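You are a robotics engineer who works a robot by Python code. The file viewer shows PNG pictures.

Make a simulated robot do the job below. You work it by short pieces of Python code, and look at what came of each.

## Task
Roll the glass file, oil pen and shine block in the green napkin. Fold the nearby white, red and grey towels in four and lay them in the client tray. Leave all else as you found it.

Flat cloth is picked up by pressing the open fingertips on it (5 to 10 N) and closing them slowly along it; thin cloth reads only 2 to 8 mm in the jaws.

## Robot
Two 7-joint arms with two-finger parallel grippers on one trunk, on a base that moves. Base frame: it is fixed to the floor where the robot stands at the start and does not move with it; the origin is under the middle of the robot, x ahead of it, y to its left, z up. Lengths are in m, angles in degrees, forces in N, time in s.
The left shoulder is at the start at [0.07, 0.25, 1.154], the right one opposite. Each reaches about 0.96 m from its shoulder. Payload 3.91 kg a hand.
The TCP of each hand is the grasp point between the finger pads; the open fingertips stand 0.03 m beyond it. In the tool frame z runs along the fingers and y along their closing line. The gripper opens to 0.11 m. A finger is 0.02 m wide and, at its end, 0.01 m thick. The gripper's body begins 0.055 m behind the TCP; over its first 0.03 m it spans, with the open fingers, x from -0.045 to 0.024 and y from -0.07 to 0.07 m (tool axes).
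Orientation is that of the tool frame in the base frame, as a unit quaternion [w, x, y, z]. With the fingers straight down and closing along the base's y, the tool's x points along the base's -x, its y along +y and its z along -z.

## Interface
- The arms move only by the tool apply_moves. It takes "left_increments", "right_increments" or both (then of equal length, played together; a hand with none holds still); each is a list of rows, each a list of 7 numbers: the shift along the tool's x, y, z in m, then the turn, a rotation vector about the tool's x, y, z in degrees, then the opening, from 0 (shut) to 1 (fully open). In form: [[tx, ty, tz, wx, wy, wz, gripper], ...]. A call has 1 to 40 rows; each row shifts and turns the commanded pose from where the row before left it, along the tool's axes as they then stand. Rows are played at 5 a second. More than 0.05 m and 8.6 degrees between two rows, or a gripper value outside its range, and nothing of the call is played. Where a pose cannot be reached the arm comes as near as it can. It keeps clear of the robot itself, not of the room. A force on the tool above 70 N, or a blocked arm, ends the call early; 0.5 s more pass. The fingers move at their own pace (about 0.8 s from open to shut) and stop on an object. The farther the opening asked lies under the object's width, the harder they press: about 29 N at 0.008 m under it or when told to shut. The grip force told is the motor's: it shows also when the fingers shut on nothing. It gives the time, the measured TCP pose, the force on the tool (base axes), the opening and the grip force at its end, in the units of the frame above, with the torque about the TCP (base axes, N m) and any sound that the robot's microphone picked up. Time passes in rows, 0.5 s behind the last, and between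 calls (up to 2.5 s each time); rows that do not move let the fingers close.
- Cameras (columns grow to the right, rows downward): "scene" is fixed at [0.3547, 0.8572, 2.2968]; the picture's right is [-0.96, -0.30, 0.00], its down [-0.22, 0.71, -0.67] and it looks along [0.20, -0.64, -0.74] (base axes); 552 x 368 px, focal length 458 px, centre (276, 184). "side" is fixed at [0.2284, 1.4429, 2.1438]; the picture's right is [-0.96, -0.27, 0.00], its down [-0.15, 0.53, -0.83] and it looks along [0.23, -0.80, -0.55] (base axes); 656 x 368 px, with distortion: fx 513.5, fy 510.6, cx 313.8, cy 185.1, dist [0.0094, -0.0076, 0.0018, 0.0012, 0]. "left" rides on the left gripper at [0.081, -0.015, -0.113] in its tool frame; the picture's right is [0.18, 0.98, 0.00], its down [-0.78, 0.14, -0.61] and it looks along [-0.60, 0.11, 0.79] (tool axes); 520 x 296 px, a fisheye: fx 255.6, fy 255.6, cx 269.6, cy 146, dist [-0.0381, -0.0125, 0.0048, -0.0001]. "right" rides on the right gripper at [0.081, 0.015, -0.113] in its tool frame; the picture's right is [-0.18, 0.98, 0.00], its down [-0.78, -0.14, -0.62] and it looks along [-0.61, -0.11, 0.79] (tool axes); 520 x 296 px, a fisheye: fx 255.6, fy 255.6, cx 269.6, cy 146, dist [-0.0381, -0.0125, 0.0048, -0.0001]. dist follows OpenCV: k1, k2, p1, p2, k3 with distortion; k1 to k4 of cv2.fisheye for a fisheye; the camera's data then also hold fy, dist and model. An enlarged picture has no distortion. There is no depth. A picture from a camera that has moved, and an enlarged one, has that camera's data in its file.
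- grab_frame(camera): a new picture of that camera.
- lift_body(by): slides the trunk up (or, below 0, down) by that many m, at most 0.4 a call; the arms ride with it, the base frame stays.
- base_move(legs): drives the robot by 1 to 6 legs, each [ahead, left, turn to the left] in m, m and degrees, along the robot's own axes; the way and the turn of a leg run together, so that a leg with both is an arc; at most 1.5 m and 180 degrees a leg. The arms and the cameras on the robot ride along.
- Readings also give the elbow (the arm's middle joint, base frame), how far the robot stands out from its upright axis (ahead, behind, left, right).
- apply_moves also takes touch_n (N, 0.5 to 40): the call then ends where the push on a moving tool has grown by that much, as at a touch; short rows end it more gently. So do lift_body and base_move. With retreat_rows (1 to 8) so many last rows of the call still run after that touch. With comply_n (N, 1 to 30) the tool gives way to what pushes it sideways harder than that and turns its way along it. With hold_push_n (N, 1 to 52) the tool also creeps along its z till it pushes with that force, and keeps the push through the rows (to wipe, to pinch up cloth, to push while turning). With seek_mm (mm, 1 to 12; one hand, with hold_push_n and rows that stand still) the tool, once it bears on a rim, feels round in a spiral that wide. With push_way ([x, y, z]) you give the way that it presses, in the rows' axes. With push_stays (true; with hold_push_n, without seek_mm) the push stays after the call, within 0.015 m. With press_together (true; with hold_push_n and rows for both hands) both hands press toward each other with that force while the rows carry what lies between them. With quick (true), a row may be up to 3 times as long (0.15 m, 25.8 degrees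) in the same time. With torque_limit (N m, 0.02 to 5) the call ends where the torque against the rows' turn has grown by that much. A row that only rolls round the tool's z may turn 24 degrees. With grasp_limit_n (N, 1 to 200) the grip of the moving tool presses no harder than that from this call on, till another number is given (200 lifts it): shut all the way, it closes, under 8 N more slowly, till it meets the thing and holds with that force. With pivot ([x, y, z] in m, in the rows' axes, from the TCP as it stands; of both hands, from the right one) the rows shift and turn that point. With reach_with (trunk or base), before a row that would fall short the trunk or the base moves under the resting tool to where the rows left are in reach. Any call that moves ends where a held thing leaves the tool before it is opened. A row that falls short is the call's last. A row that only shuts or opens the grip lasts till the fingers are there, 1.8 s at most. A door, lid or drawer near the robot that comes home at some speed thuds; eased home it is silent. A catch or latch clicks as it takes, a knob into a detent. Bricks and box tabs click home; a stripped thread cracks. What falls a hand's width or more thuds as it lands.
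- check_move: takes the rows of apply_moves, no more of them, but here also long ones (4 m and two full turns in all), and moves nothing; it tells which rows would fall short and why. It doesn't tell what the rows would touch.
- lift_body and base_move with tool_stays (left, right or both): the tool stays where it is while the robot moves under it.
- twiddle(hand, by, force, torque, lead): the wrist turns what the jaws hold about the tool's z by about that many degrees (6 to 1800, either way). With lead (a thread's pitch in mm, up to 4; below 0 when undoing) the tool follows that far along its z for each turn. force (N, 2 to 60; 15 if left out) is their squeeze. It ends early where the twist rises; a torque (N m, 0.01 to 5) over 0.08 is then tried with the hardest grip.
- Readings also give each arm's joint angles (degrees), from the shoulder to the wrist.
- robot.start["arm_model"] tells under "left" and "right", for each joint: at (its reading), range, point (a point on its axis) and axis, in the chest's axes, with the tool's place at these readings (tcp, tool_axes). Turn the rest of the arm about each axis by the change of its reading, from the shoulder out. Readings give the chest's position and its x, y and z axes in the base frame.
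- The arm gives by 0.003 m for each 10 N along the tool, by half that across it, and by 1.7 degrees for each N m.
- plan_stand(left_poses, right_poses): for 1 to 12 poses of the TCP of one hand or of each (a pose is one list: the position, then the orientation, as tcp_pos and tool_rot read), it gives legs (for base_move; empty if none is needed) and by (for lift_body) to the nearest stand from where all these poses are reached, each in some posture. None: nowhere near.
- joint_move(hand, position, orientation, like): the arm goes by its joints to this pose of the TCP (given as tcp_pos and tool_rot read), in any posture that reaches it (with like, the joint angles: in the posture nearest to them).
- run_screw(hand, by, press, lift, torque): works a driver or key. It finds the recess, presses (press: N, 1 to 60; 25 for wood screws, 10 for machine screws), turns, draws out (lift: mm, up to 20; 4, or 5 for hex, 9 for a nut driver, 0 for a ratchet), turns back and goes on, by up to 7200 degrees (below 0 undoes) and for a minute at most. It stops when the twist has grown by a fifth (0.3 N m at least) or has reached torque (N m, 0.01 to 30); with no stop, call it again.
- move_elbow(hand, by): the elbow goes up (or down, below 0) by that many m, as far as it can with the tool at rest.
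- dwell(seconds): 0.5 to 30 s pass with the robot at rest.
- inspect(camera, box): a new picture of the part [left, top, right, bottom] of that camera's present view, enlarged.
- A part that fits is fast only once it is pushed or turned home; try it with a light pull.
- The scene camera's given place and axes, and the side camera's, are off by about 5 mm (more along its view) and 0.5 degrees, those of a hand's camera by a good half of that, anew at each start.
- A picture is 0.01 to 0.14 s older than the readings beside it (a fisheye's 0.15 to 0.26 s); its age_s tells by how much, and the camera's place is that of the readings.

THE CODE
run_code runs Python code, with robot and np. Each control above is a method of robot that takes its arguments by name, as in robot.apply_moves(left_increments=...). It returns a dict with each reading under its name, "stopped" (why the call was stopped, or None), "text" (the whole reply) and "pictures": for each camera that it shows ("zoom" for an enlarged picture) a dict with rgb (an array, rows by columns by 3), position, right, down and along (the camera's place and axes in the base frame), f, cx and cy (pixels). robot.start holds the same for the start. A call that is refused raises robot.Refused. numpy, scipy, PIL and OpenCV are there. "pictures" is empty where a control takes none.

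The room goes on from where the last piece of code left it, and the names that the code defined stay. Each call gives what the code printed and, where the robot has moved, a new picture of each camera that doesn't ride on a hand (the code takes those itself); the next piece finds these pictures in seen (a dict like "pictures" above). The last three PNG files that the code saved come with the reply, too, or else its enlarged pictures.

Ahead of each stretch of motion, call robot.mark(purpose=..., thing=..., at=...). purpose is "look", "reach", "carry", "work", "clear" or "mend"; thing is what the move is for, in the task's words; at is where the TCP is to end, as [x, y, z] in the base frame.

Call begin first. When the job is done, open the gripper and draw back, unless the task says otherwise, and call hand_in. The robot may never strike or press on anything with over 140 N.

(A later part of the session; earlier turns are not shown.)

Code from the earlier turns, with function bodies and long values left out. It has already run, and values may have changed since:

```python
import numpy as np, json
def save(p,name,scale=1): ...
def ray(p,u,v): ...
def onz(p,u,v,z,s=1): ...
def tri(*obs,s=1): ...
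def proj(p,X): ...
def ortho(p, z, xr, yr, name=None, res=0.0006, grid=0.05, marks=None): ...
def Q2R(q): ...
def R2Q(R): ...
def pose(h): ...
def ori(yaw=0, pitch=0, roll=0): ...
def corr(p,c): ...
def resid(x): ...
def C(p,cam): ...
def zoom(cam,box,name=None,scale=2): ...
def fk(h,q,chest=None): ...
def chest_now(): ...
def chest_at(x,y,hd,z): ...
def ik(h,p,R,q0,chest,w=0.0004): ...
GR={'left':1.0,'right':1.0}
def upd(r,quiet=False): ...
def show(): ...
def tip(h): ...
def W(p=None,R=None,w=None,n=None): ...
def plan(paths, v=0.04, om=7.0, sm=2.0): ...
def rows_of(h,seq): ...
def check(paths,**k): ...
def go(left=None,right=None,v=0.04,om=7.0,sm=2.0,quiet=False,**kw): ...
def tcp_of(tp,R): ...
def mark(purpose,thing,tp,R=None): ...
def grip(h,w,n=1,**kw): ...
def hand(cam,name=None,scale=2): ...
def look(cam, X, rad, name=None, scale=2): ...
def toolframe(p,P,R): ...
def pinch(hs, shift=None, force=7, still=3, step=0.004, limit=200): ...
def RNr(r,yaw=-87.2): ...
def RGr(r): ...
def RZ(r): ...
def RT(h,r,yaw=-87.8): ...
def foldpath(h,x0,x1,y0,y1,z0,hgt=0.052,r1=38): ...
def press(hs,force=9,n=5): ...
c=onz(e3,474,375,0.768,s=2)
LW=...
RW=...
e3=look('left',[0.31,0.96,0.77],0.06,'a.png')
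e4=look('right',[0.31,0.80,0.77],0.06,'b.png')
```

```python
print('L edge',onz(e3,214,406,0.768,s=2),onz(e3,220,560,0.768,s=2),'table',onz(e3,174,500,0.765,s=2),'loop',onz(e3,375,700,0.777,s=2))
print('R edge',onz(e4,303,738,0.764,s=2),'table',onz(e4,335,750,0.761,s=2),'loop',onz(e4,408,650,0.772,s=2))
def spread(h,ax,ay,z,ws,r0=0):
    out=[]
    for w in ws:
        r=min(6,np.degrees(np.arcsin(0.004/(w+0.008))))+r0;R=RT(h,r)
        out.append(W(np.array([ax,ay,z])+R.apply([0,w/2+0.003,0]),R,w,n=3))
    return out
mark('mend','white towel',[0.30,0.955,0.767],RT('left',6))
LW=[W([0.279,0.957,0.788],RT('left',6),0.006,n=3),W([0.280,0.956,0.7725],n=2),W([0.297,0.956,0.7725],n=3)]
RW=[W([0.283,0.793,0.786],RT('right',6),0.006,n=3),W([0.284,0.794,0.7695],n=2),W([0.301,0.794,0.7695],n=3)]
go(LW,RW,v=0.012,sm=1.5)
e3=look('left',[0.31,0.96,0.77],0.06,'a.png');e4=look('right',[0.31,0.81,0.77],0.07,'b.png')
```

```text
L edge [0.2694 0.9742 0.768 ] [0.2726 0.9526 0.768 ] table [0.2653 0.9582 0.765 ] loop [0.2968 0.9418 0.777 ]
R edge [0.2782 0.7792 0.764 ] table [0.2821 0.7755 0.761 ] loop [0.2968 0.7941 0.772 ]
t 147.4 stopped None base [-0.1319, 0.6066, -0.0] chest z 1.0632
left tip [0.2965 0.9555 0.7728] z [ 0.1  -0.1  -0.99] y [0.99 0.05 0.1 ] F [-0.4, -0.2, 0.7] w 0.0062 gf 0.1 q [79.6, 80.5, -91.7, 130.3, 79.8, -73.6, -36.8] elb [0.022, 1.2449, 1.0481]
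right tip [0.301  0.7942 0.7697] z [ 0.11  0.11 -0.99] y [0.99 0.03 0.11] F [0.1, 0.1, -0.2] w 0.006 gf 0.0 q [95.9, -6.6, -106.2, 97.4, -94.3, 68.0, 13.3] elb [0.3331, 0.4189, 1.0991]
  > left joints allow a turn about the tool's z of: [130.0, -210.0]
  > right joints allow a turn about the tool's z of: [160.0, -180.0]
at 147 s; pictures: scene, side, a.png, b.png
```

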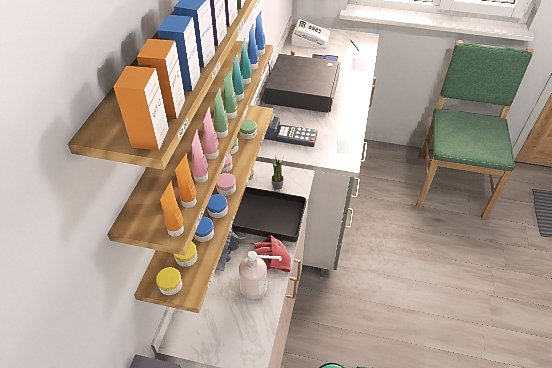

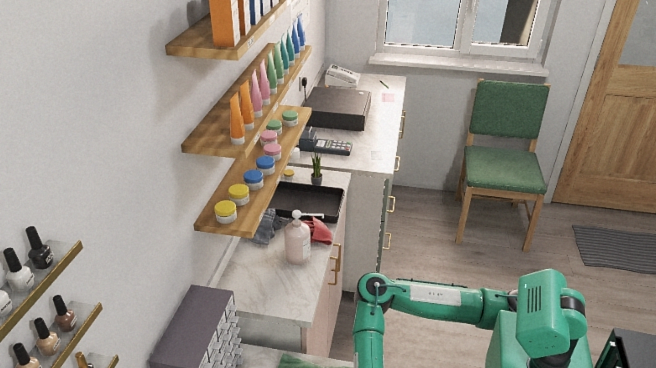

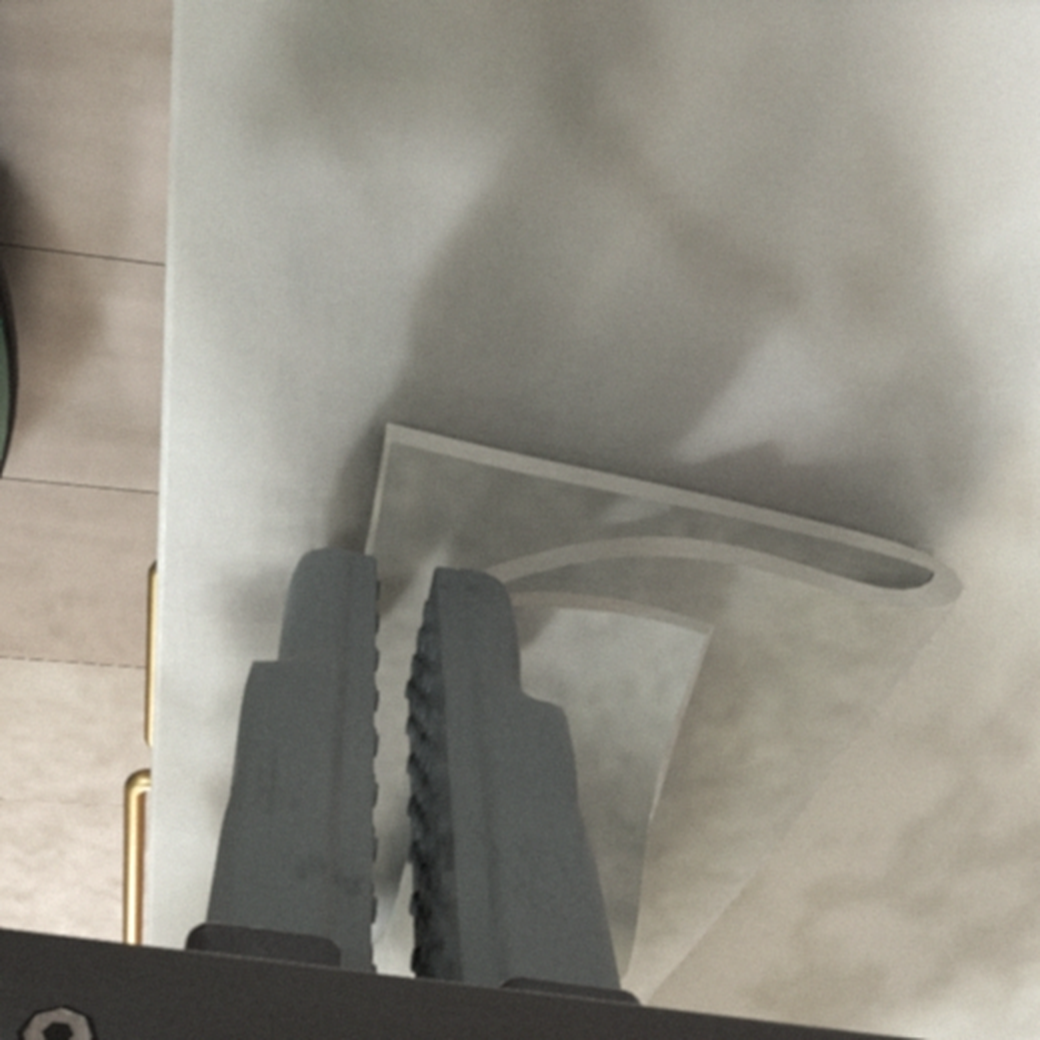

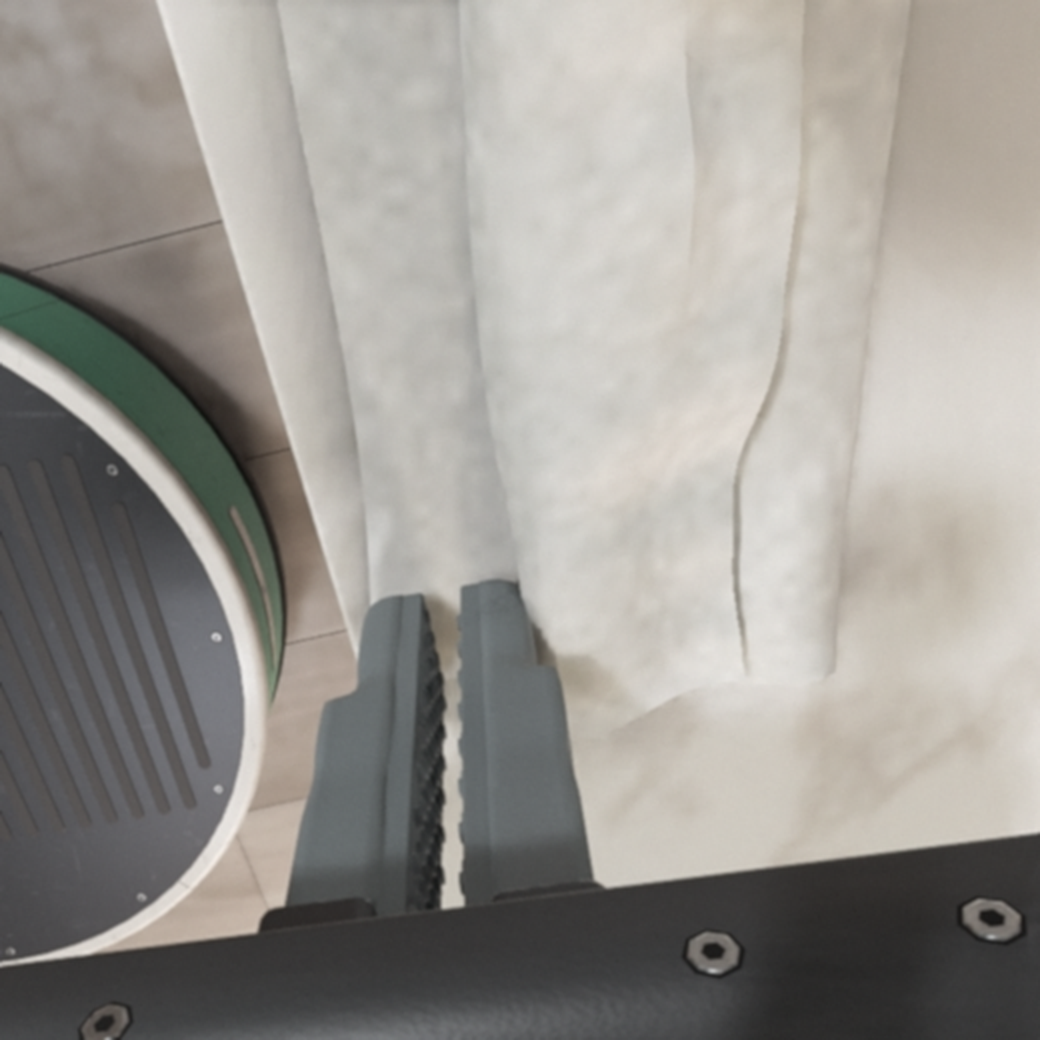

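```python
print('L edge',onz(e3,390,441,0.769,s=2),onz(e3,372,550,0.769,s=2),'fold',onz(e3,960,592,0.771,s=2),'lip end',onz(e3,712,632,0.78,s=2),'loop',onz(e3,505,590,0.773,s=2),onz(e3,400,890,0.773,s=2),'fingers',onz(e3,376,558,0.772,s=2),onz(e3,436,570,0.772,s=2))
print('R edge',onz(e4,368,590,0.764,s=2),onz(e4,278,0,0.764,s=2),'loop',onz(e4,515,575,0.772,s=2),onz(e4,460,0,0.772,s=2),'fold',onz(e4,836,670,0.768,s=2),'fingers',onz(e4,421,595,0.77,s=2))
e5=look('right',[0.32,0.93,0.77],0.07,'a.png');e6=look('left',[0.30,0.93,0.775],0.035,'b.png')
```

```text
L edge [0.292  0.9777 0.769 ] [0.2933 0.9617 0.769 ] fold [0.3766 0.9709 0.771 ] lip end [0.3385 0.9642 0.78  ] loop [0.3115 0.9612 0.773 ] [0.3122 0.8984 0.773 ] fingers [0.2935 0.9625 0.772 ] [0.3018 0.9621 0.772 ]
R edge [0.2863 0.8021 0.764 ] [0.2905 0.8832 0.764 ] loop [0.3114 0.8032 0.772 ] [0.3131 0.879  0.772 ] fold [0.3697 0.7721 0.768 ] fingers [0.2953 0.8018 0.77  ]
at 147 s; pictures: a.png, b.png
```

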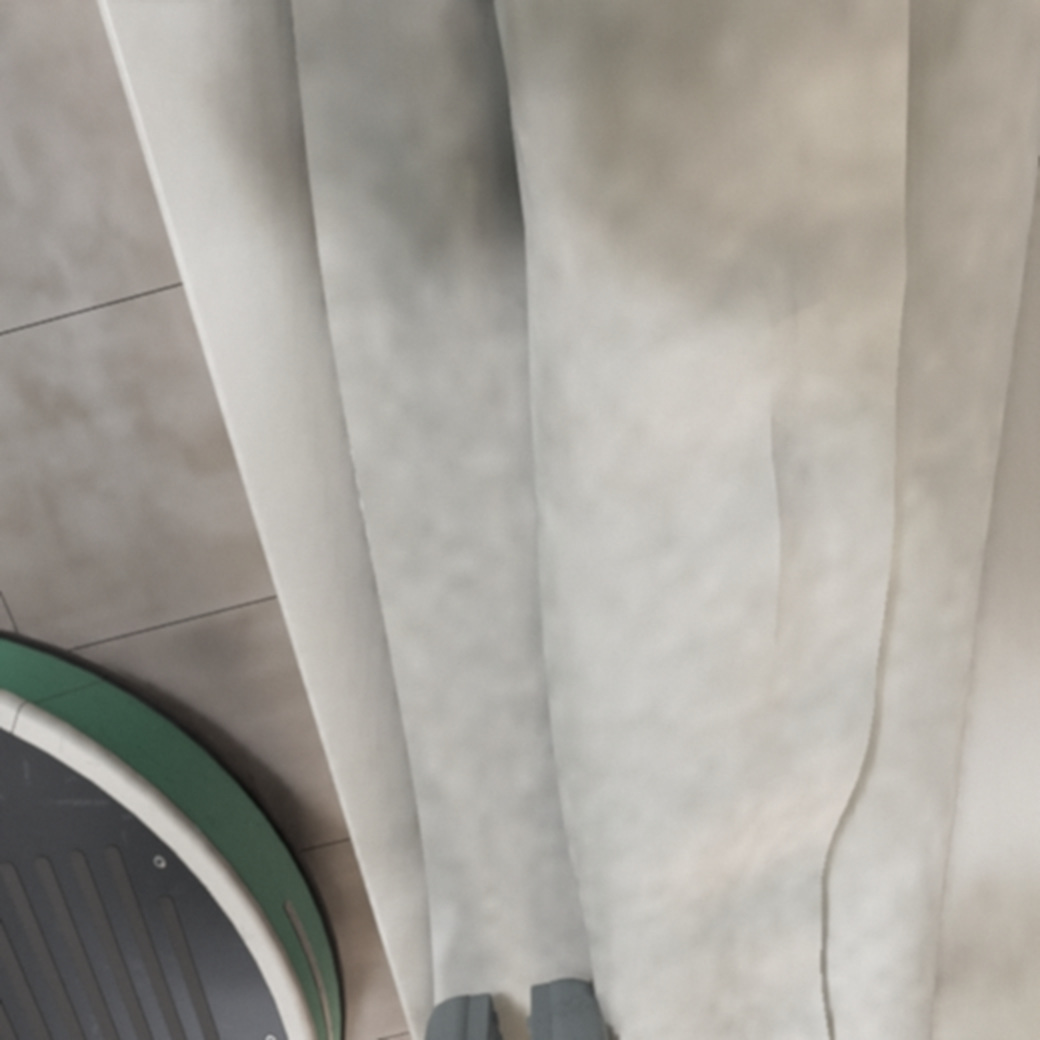

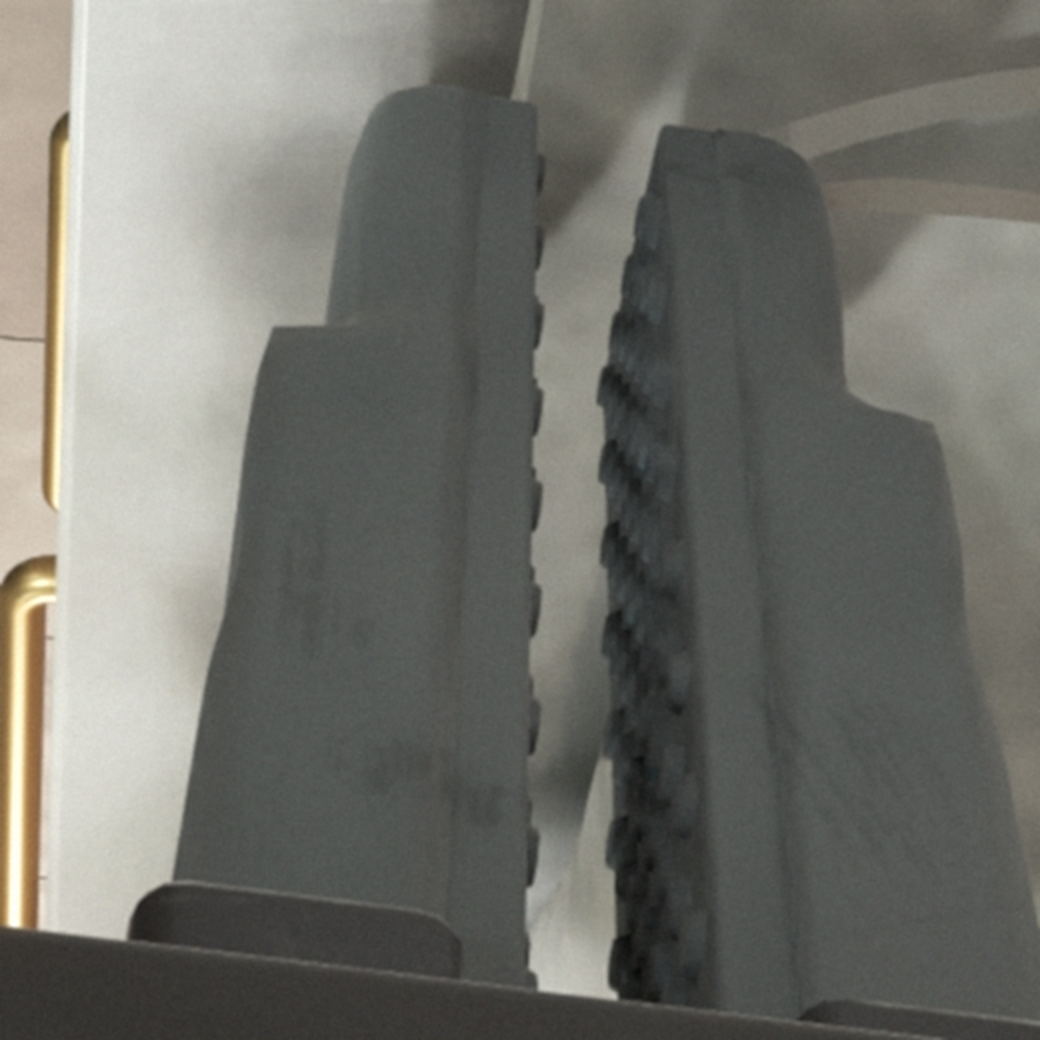

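```python
def spread(h,ax,ay,z,ws,r0=0,dh=0.0045):
    out=[]
    for w in ws:
        r=min(20,np.degrees(np.arcsin(dh/(w+0.006))))+r0;R=RT(h,r)
        out.append(W(np.array([ax,ay,z])+R.apply([0,w/2+0.004,0]),R,w,n=2.5))
    return out
ws=[0.0,0.014,0.03,0.05,0.07,0.09,0.108]
LW=[W([0.2995,0.956,0.777],RT('left',12),0.0,n=2),W([0.303,0.956,0.774],RT('left',20),n=2)]+spread('left',0.299,0.956,0.7665,ws,-0.5)
RW=[W([0.301,0.794,0.772],RT('right',12),0.0,n=2),W([0.301,0.794,0.770],RT('right',20),n=2)]+spread('right',0.297,0.794,0.763,ws)
go(LW,RW,v=0.012,sm=1.2)
e3=look('left',[0.37,0.96,0.77],0.08,'a.png');e4=look('right',[0.37,0.85,0.77],0.13,'b.png')
```

```text
t 152.3 stopped None base [-0.1319, 0.6066, -0.0] chest z 1.0634
left tip [0.3563 0.9589 0.7695] z [ 0.03 -0.1  -0.99] y [1.   0.04 0.03] F [-1.1, -0.2, 4.6] w 0.1078 gf 0.0 q [82.2, 72.1, -92.8, 117.8, 85.4, -76.7, -42.0] elb [0.0781, 1.229, 1.044]
right tip [0.3544 0.796  0.766 ] z [ 0.03  0.11 -0.99] y [1.   0.03 0.03] F [-0.7, 0.0, 2.1] w 0.1083 gf 0.1 q [93.0, -5.5, -104.7, 86.9, -88.2, 69.0, 0.3] elb [0.335, 0.4121, 1.0799]
  > left joints allow a turn about the tool's z of: [130.0, -210.0]
  > right joints allow a turn about the tool's z of: [170.0, -170.0]
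at 152 s; pictures: scene, side, a.png, b.png
```

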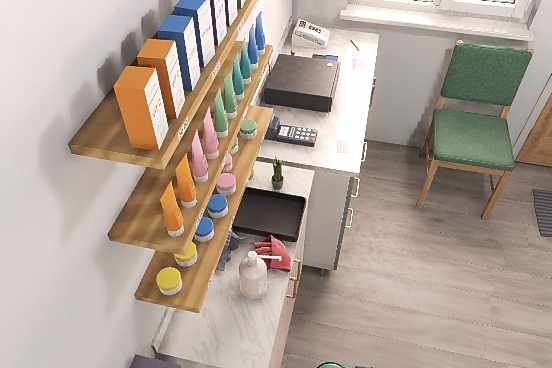

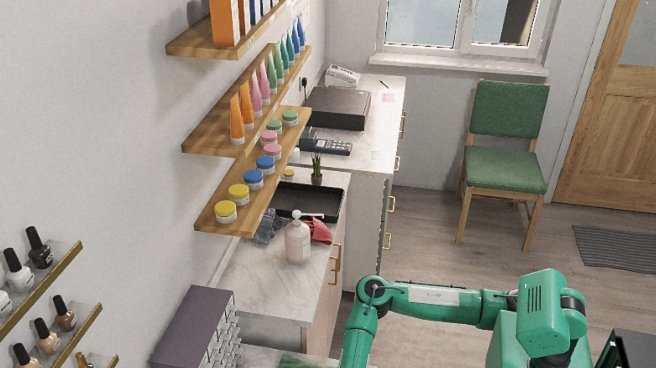

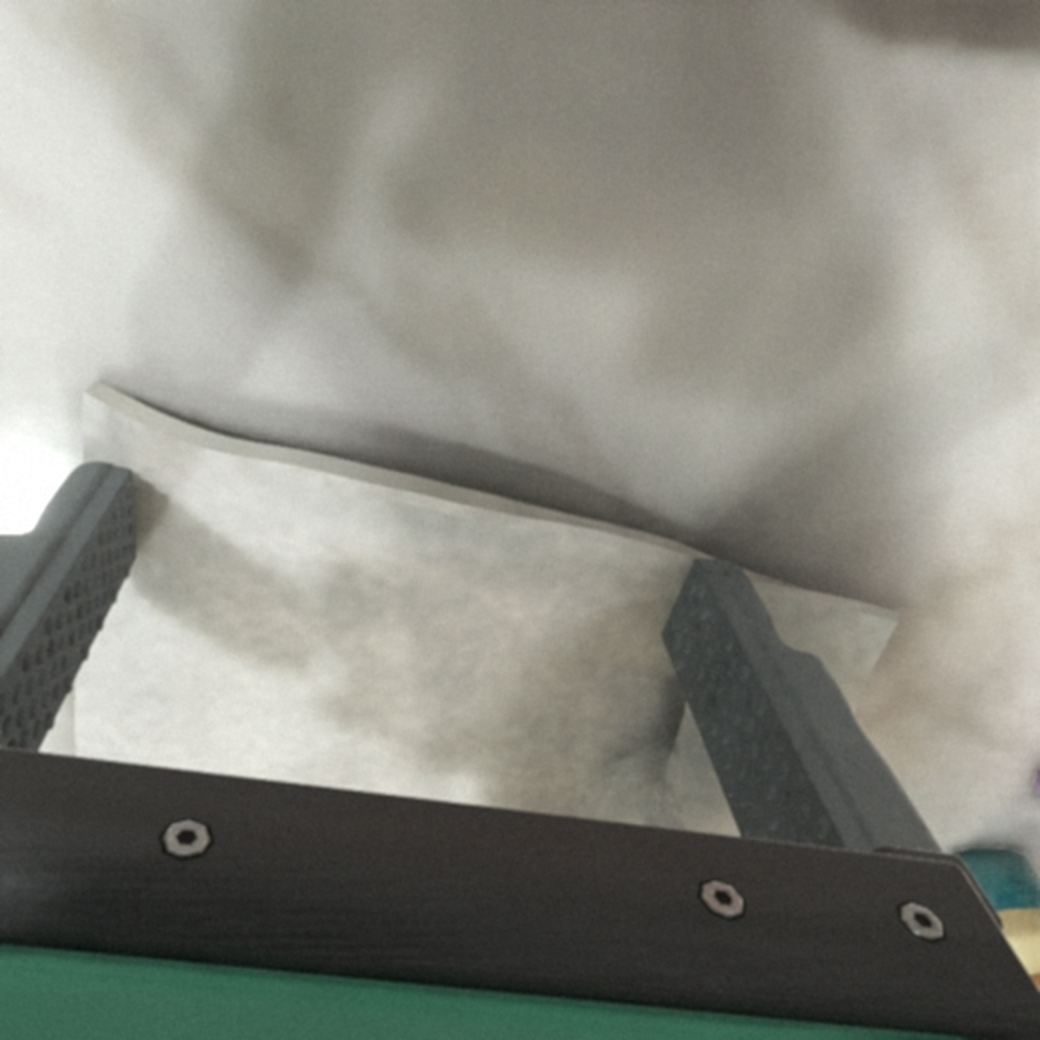

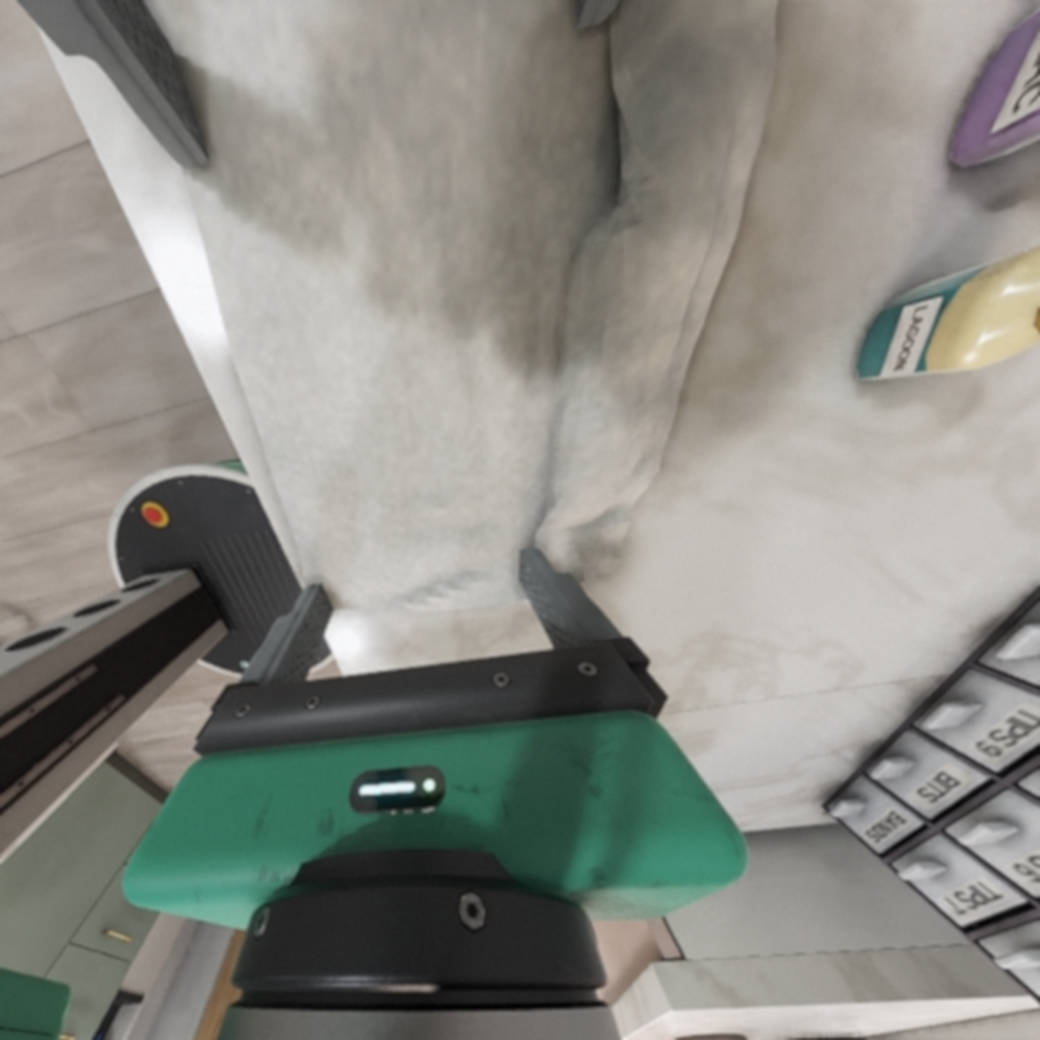

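```python
ws=[0.02,0.04,0.06,0.08,0.10]
LW=[W([0.357,0.958,0.776],RT('left',0),0.108,n=1.5),W([0.399,0.957,0.7765],RT('left',5),0.02,n=5)]+spread('left',0.386,0.956,0.7668,ws,-0.5,dh=0.0035)
RW=[W([0.355,0.796,0.773],RT('right',0),0.108,n=1.5),W([0.398,0.794,0.7735],RT('right',5),0.02,n=5)]+spread('right',0.385,0.793,0.7625,ws,dh=0.0035)
go(LW,RW,v=0.015,sm=1.2)
e3=look('left',[0.43,0.96,0.77],0.08,'a.png');e4=look('right',[0.41,0.85,0.77],0.14,'b.png')
ortho(e4,0.764,(0.26,0.54),(0.72,1.02),'c.png',res=0.0004);
```

```text
t 157.1 stopped None base [-0.1319, 0.6066, -0.0] chest z 1.0631
left tip [0.4407 0.9578 0.769 ] z [ 0.03 -0.1  -0.99] y [1.   0.04 0.02] F [-0.2, 0.7, 5.8] w 0.1005 gf 0.1 q [83.6, 62.6, -92.5, 102.5, 88.6, -77.5, -47.9] elb [0.138, 1.2002, 1.0399]
right tip [0.4374 0.7952 0.7651] z [ 0.02  0.1  -0.99] y [1.   0.03 0.02] F [-1.5, -0.3, 5.2] w 0.0998 gf 0.5 q [91.3, -7.0, -104.0, 71.3, -84.0, 70.8, -14.3] elb [0.3341, 0.422, 1.068]
  > left joints allow a turn about the tool's z of: [120.0, -220.0]
  > right joints allow a turn about the tool's z of: [190.0, -150.0]
at 157 s; pictures: scene, side, a.png, b.png, c.png
```

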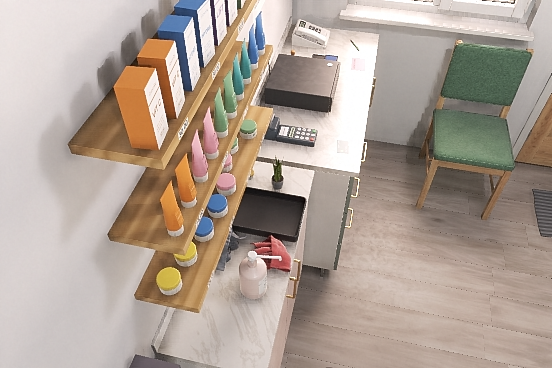

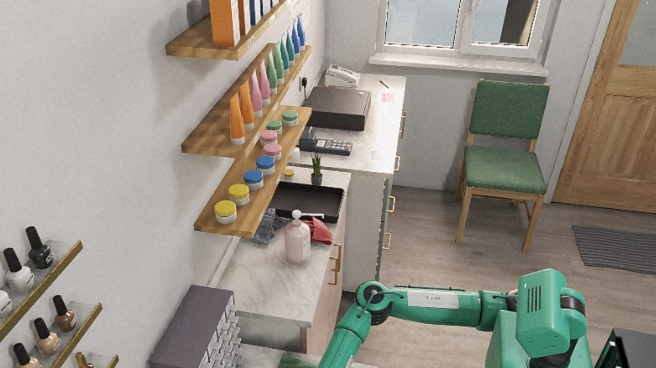

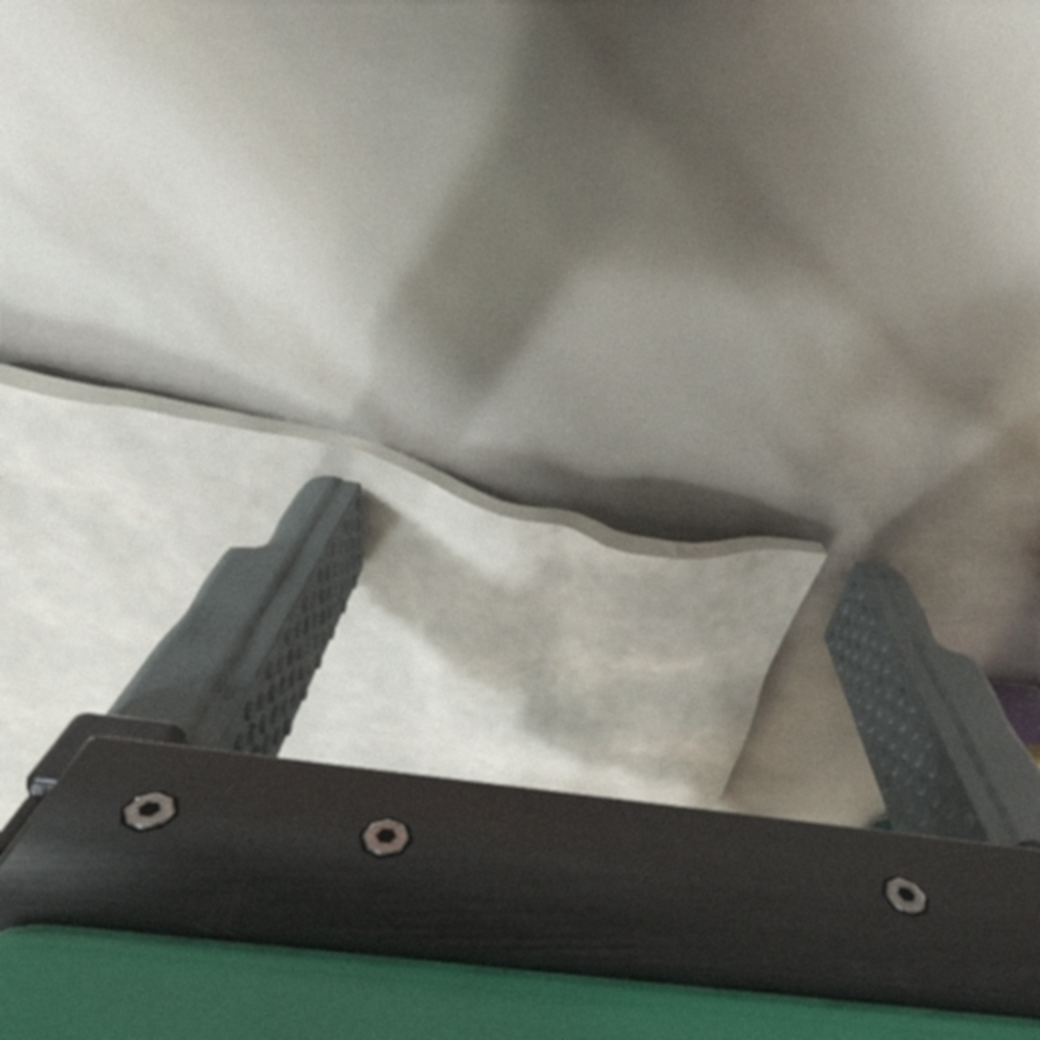

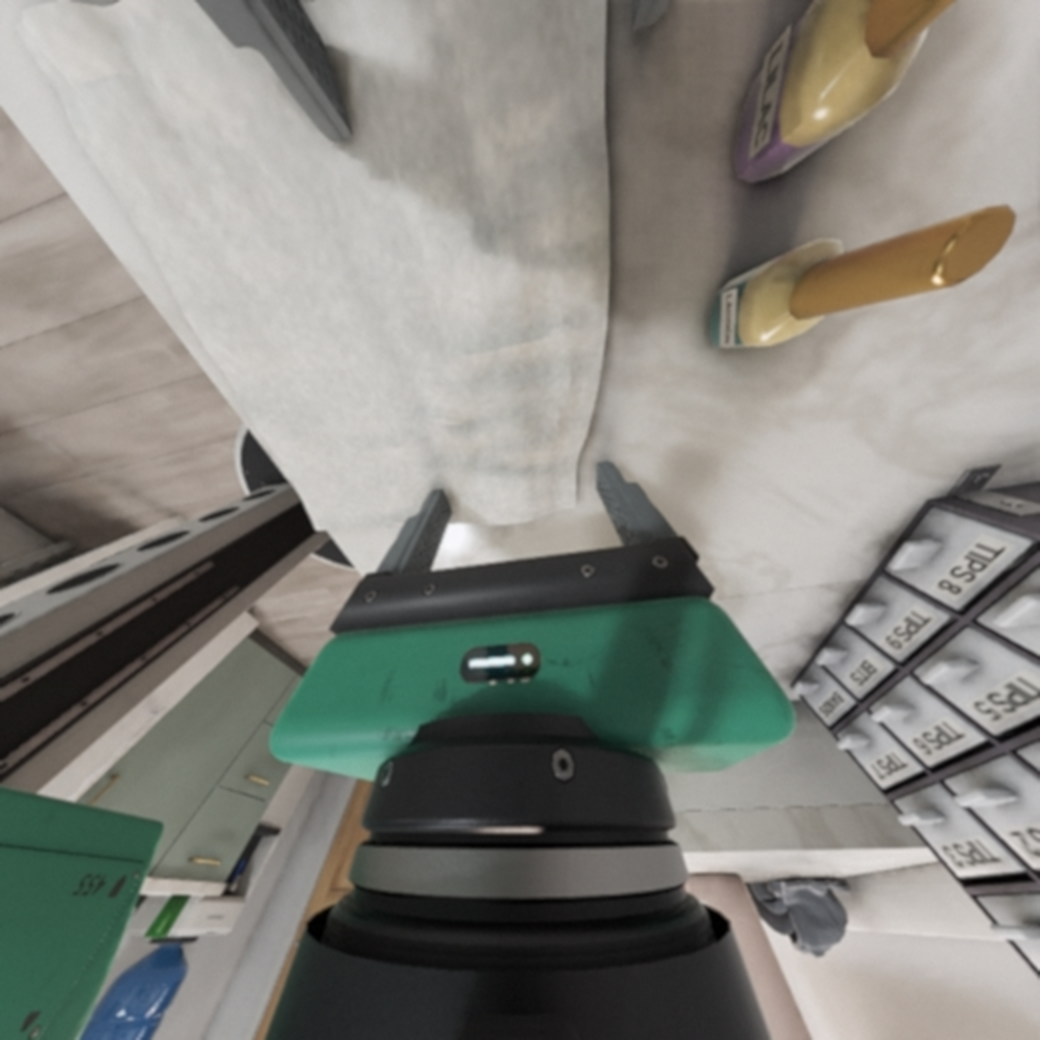

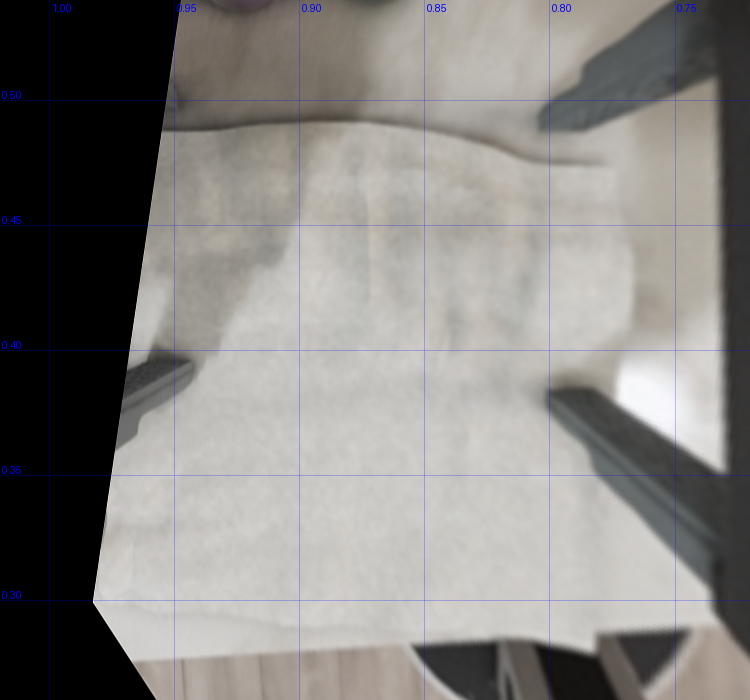

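```python
show()
```

```text
t 157.1 stopped None base [-0.1319, 0.6066, -0.0] chest z 1.0631
left tip [0.4407 0.9578 0.769 ] z [ 0.03 -0.1  -0.99] y [1.   0.04 0.02] F [-0.2, 0.7, 5.8] w 0.1005 gf 0.1 q [83.6, 62.6, -92.5, 102.5, 88.6, -77.5, -47.9] elb [0.138, 1.2002, 1.0399]
right tip [0.4374 0.7952 0.7651] z [ 0.02  0.1  -0.99] y [1.   0.03 0.02] F [-1.5, -0.3, 5.2] w 0.0998 gf 0.5 q [91.3, -7.0, -104.0, 71.3, -84.0, 70.8, -14.3] elb [0.3341, 0.422, 1.068]
  > left joints allow a turn about the tool's z of: [120.0, -220.0]
  > right joints allow a turn about the tool's z of: [190.0, -150.0]
at 157 s; pictures: none, as the robot has not moved
```

```python
pl_=hand('left','l.png');pr_=hand('right','r.png')
ortho(pl_,0.767,(0.22,0.58),(0.70,1.06),'lo.png')
```

```text
at 157 s; pictures: l.png, r.png, lo.png
```

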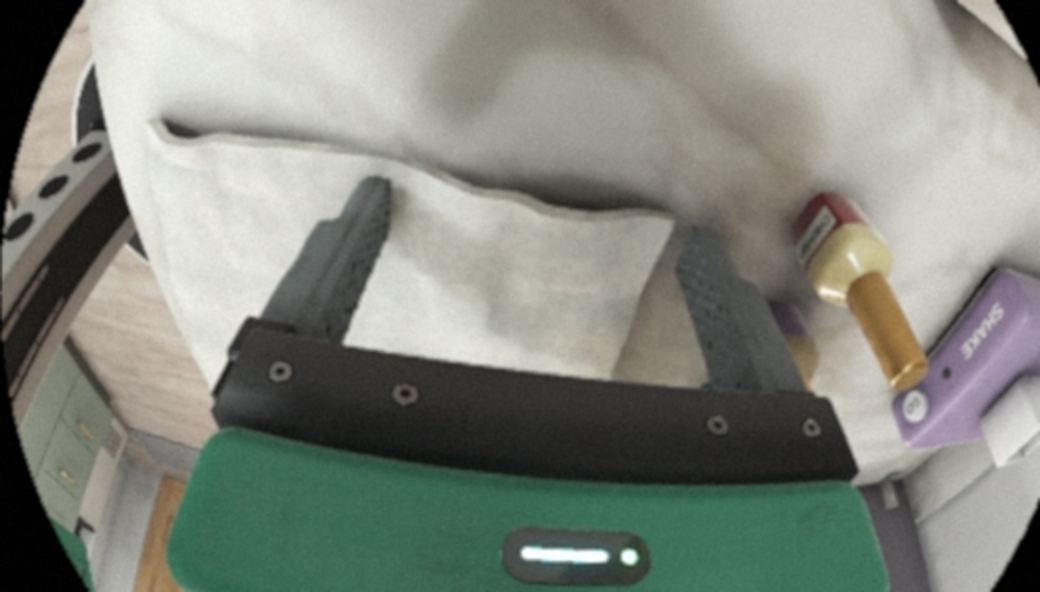

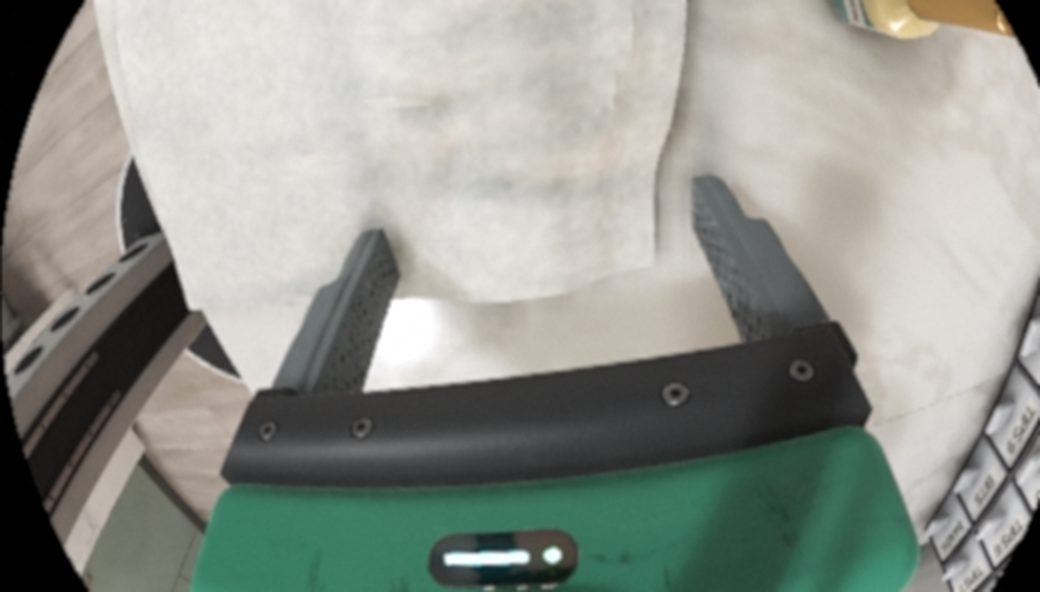

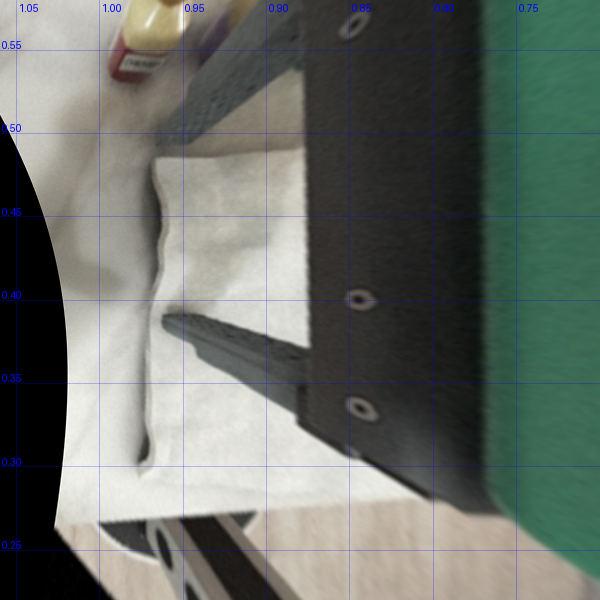

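```python
ortho(pr_,0.763,(0.22,0.58),(0.70,1.06),'ro.png')
for nm,p,z,pts in (('L',pl_,0.768,[(152,124),(670,218),(615,372)]),('R',pr_,0.763,[(655,264),(686,20),(190,308),(95,5),(400,298),(500,302)])):
    for u,v in pts: print(nm,(u,v),onz(p,u,v,z,2))
z=look('right',(0.29,0.83,0.763),0.07,'z1.png')
z=look('left',(0.30,0.93,0.767),0.07,'z2.png')
```

```text
L (152, 124) [0.297  0.9758 0.768 ]
L (670, 218) [0.4827 0.9678 0.768 ]
L (615, 372) [0.4913 0.8848 0.768 ]
R (655, 264) [0.4736 0.7737 0.763 ]
R (686, 20) [0.489  0.8554 0.763 ]
R (190, 308) [0.279  0.7827 0.763 ]
R (95, 5) [0.2774 0.927  0.763 ]
R (400, 298) [0.382  0.7732 0.763 ]
R (500, 302) [0.418  0.7662 0.763 ]
at 157 s; pictures: ro.png, z1.png, z2.png
```

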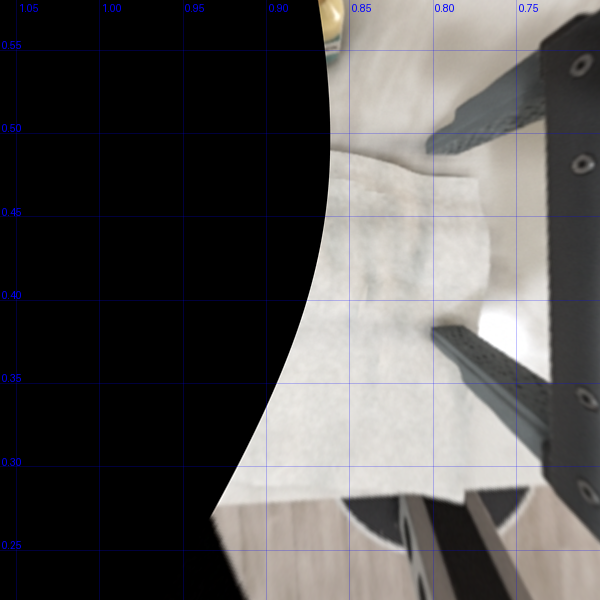

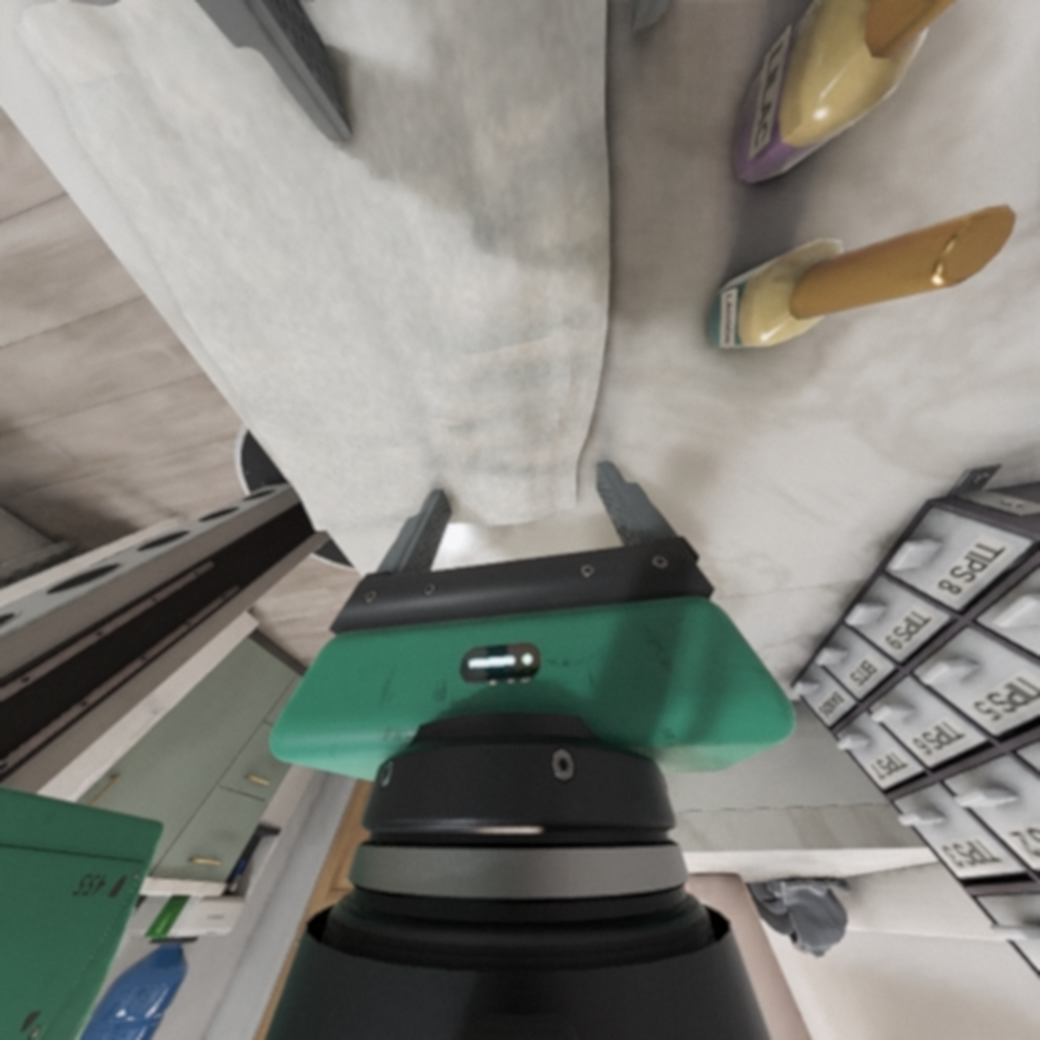

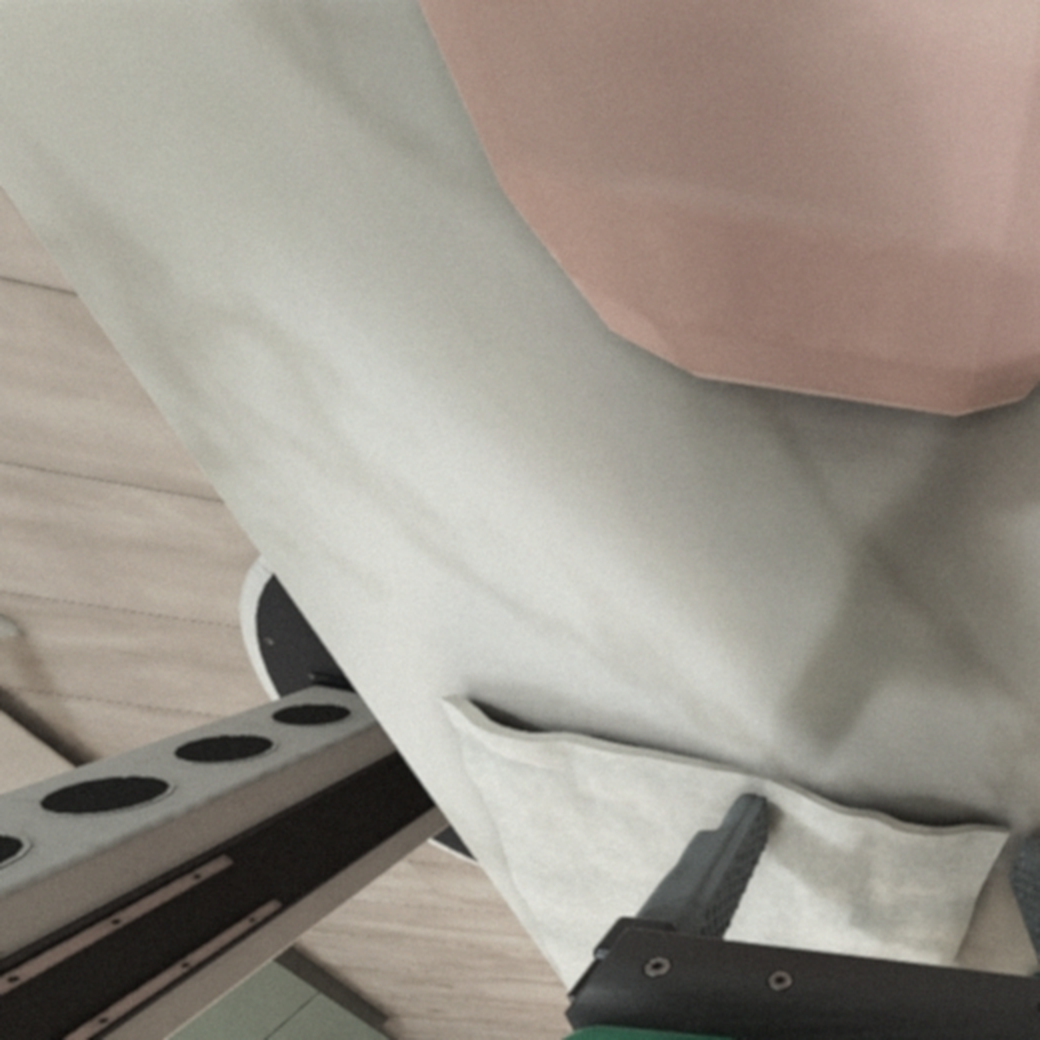

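```python
def pinch(hs,shift=None,force=9,still=0,step=0.005,limit=200,wend=0.014):
    hs=[hs] if isinstance(hs,str) else hs
    n=max(2,int(round((max(GR[h] for h in hs)*0.11-wend)/step)));kw={}
    for h in hs:
        p,R=pose(h);d=R.inv().apply(np.array((shift or {}).get(h,[0,0,0]),float))/(n+1);d=[float(x) for x in d];ge=wend/0.11
        kw[h+'_increments']=[[0,0,0,0,0,0,GR[h]]]*still+[d+[0,0,0,GR[h]+(ge-GR[h])*(i+1)/n] for i in range(n)]+[d+[0,0,0,0],[0,0,0,0,0,0,0]]
    r=robot.apply_moves(hold_push_n=force,grasp_limit_n=limit,**kw)
    for h in hs: GR[h]=0.0
    return upd(r)
YW=-91.5
RL=RT('left',-0.7,YW);RR=RT('right',0,YW)
mark('reach','white towel',(0.389,0.955,0.768),RL)
tl,tr=tip('left'),tip('right')
r=go(left=[W(tl+[0,0,0.012],n=1.5),W((0.389,0.955,0.781),RL,0.046,n=4),W((0.389,0.955,0.772),n=1.5)],
     right=[W(tr+[0,0,0.012],n=1.5),W((0.378,0.795,0.778),RR,0.046,n=4),W((0.378,0.795,0.769),n=1.5)],sm=1.5)
pl_=hand('left','l.png');pr_=hand('right','r.png')
```

```text
t 159.5 stopped None base [-0.1319, 0.6066, -0.0] chest z 1.064
left tip [0.3892 0.9553 0.7703] z [-0.01 -0.11 -0.99] y [ 1.   -0.03 -0.01] F [0.2, -0.2, 0.6] w 0.0438 gf 0.1 q [83.8, 67.3, -93.6, 110.7, 89.1, -78.2, -48.8] elb [0.1092, 1.216, 1.044]
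right tip [0.3794 0.7947 0.7659] z [ 0.01  0.1  -0.99] y [ 1.   -0.02  0.01] F [0.1, 0.1, 0.9] w 0.0439 gf 0.3 q [92.7, -5.6, -104.7, 82.4, -85.9, 69.5, -1.4] elb [0.335, 0.413, 1.0779]
  > left joints allow a turn about the tool's z of: [120.0, -220.0]
  > right joints allow a turn about the tool's z of: [170.0, -170.0]
at 160 s; pictures: scene, side, l.png, r.png
```

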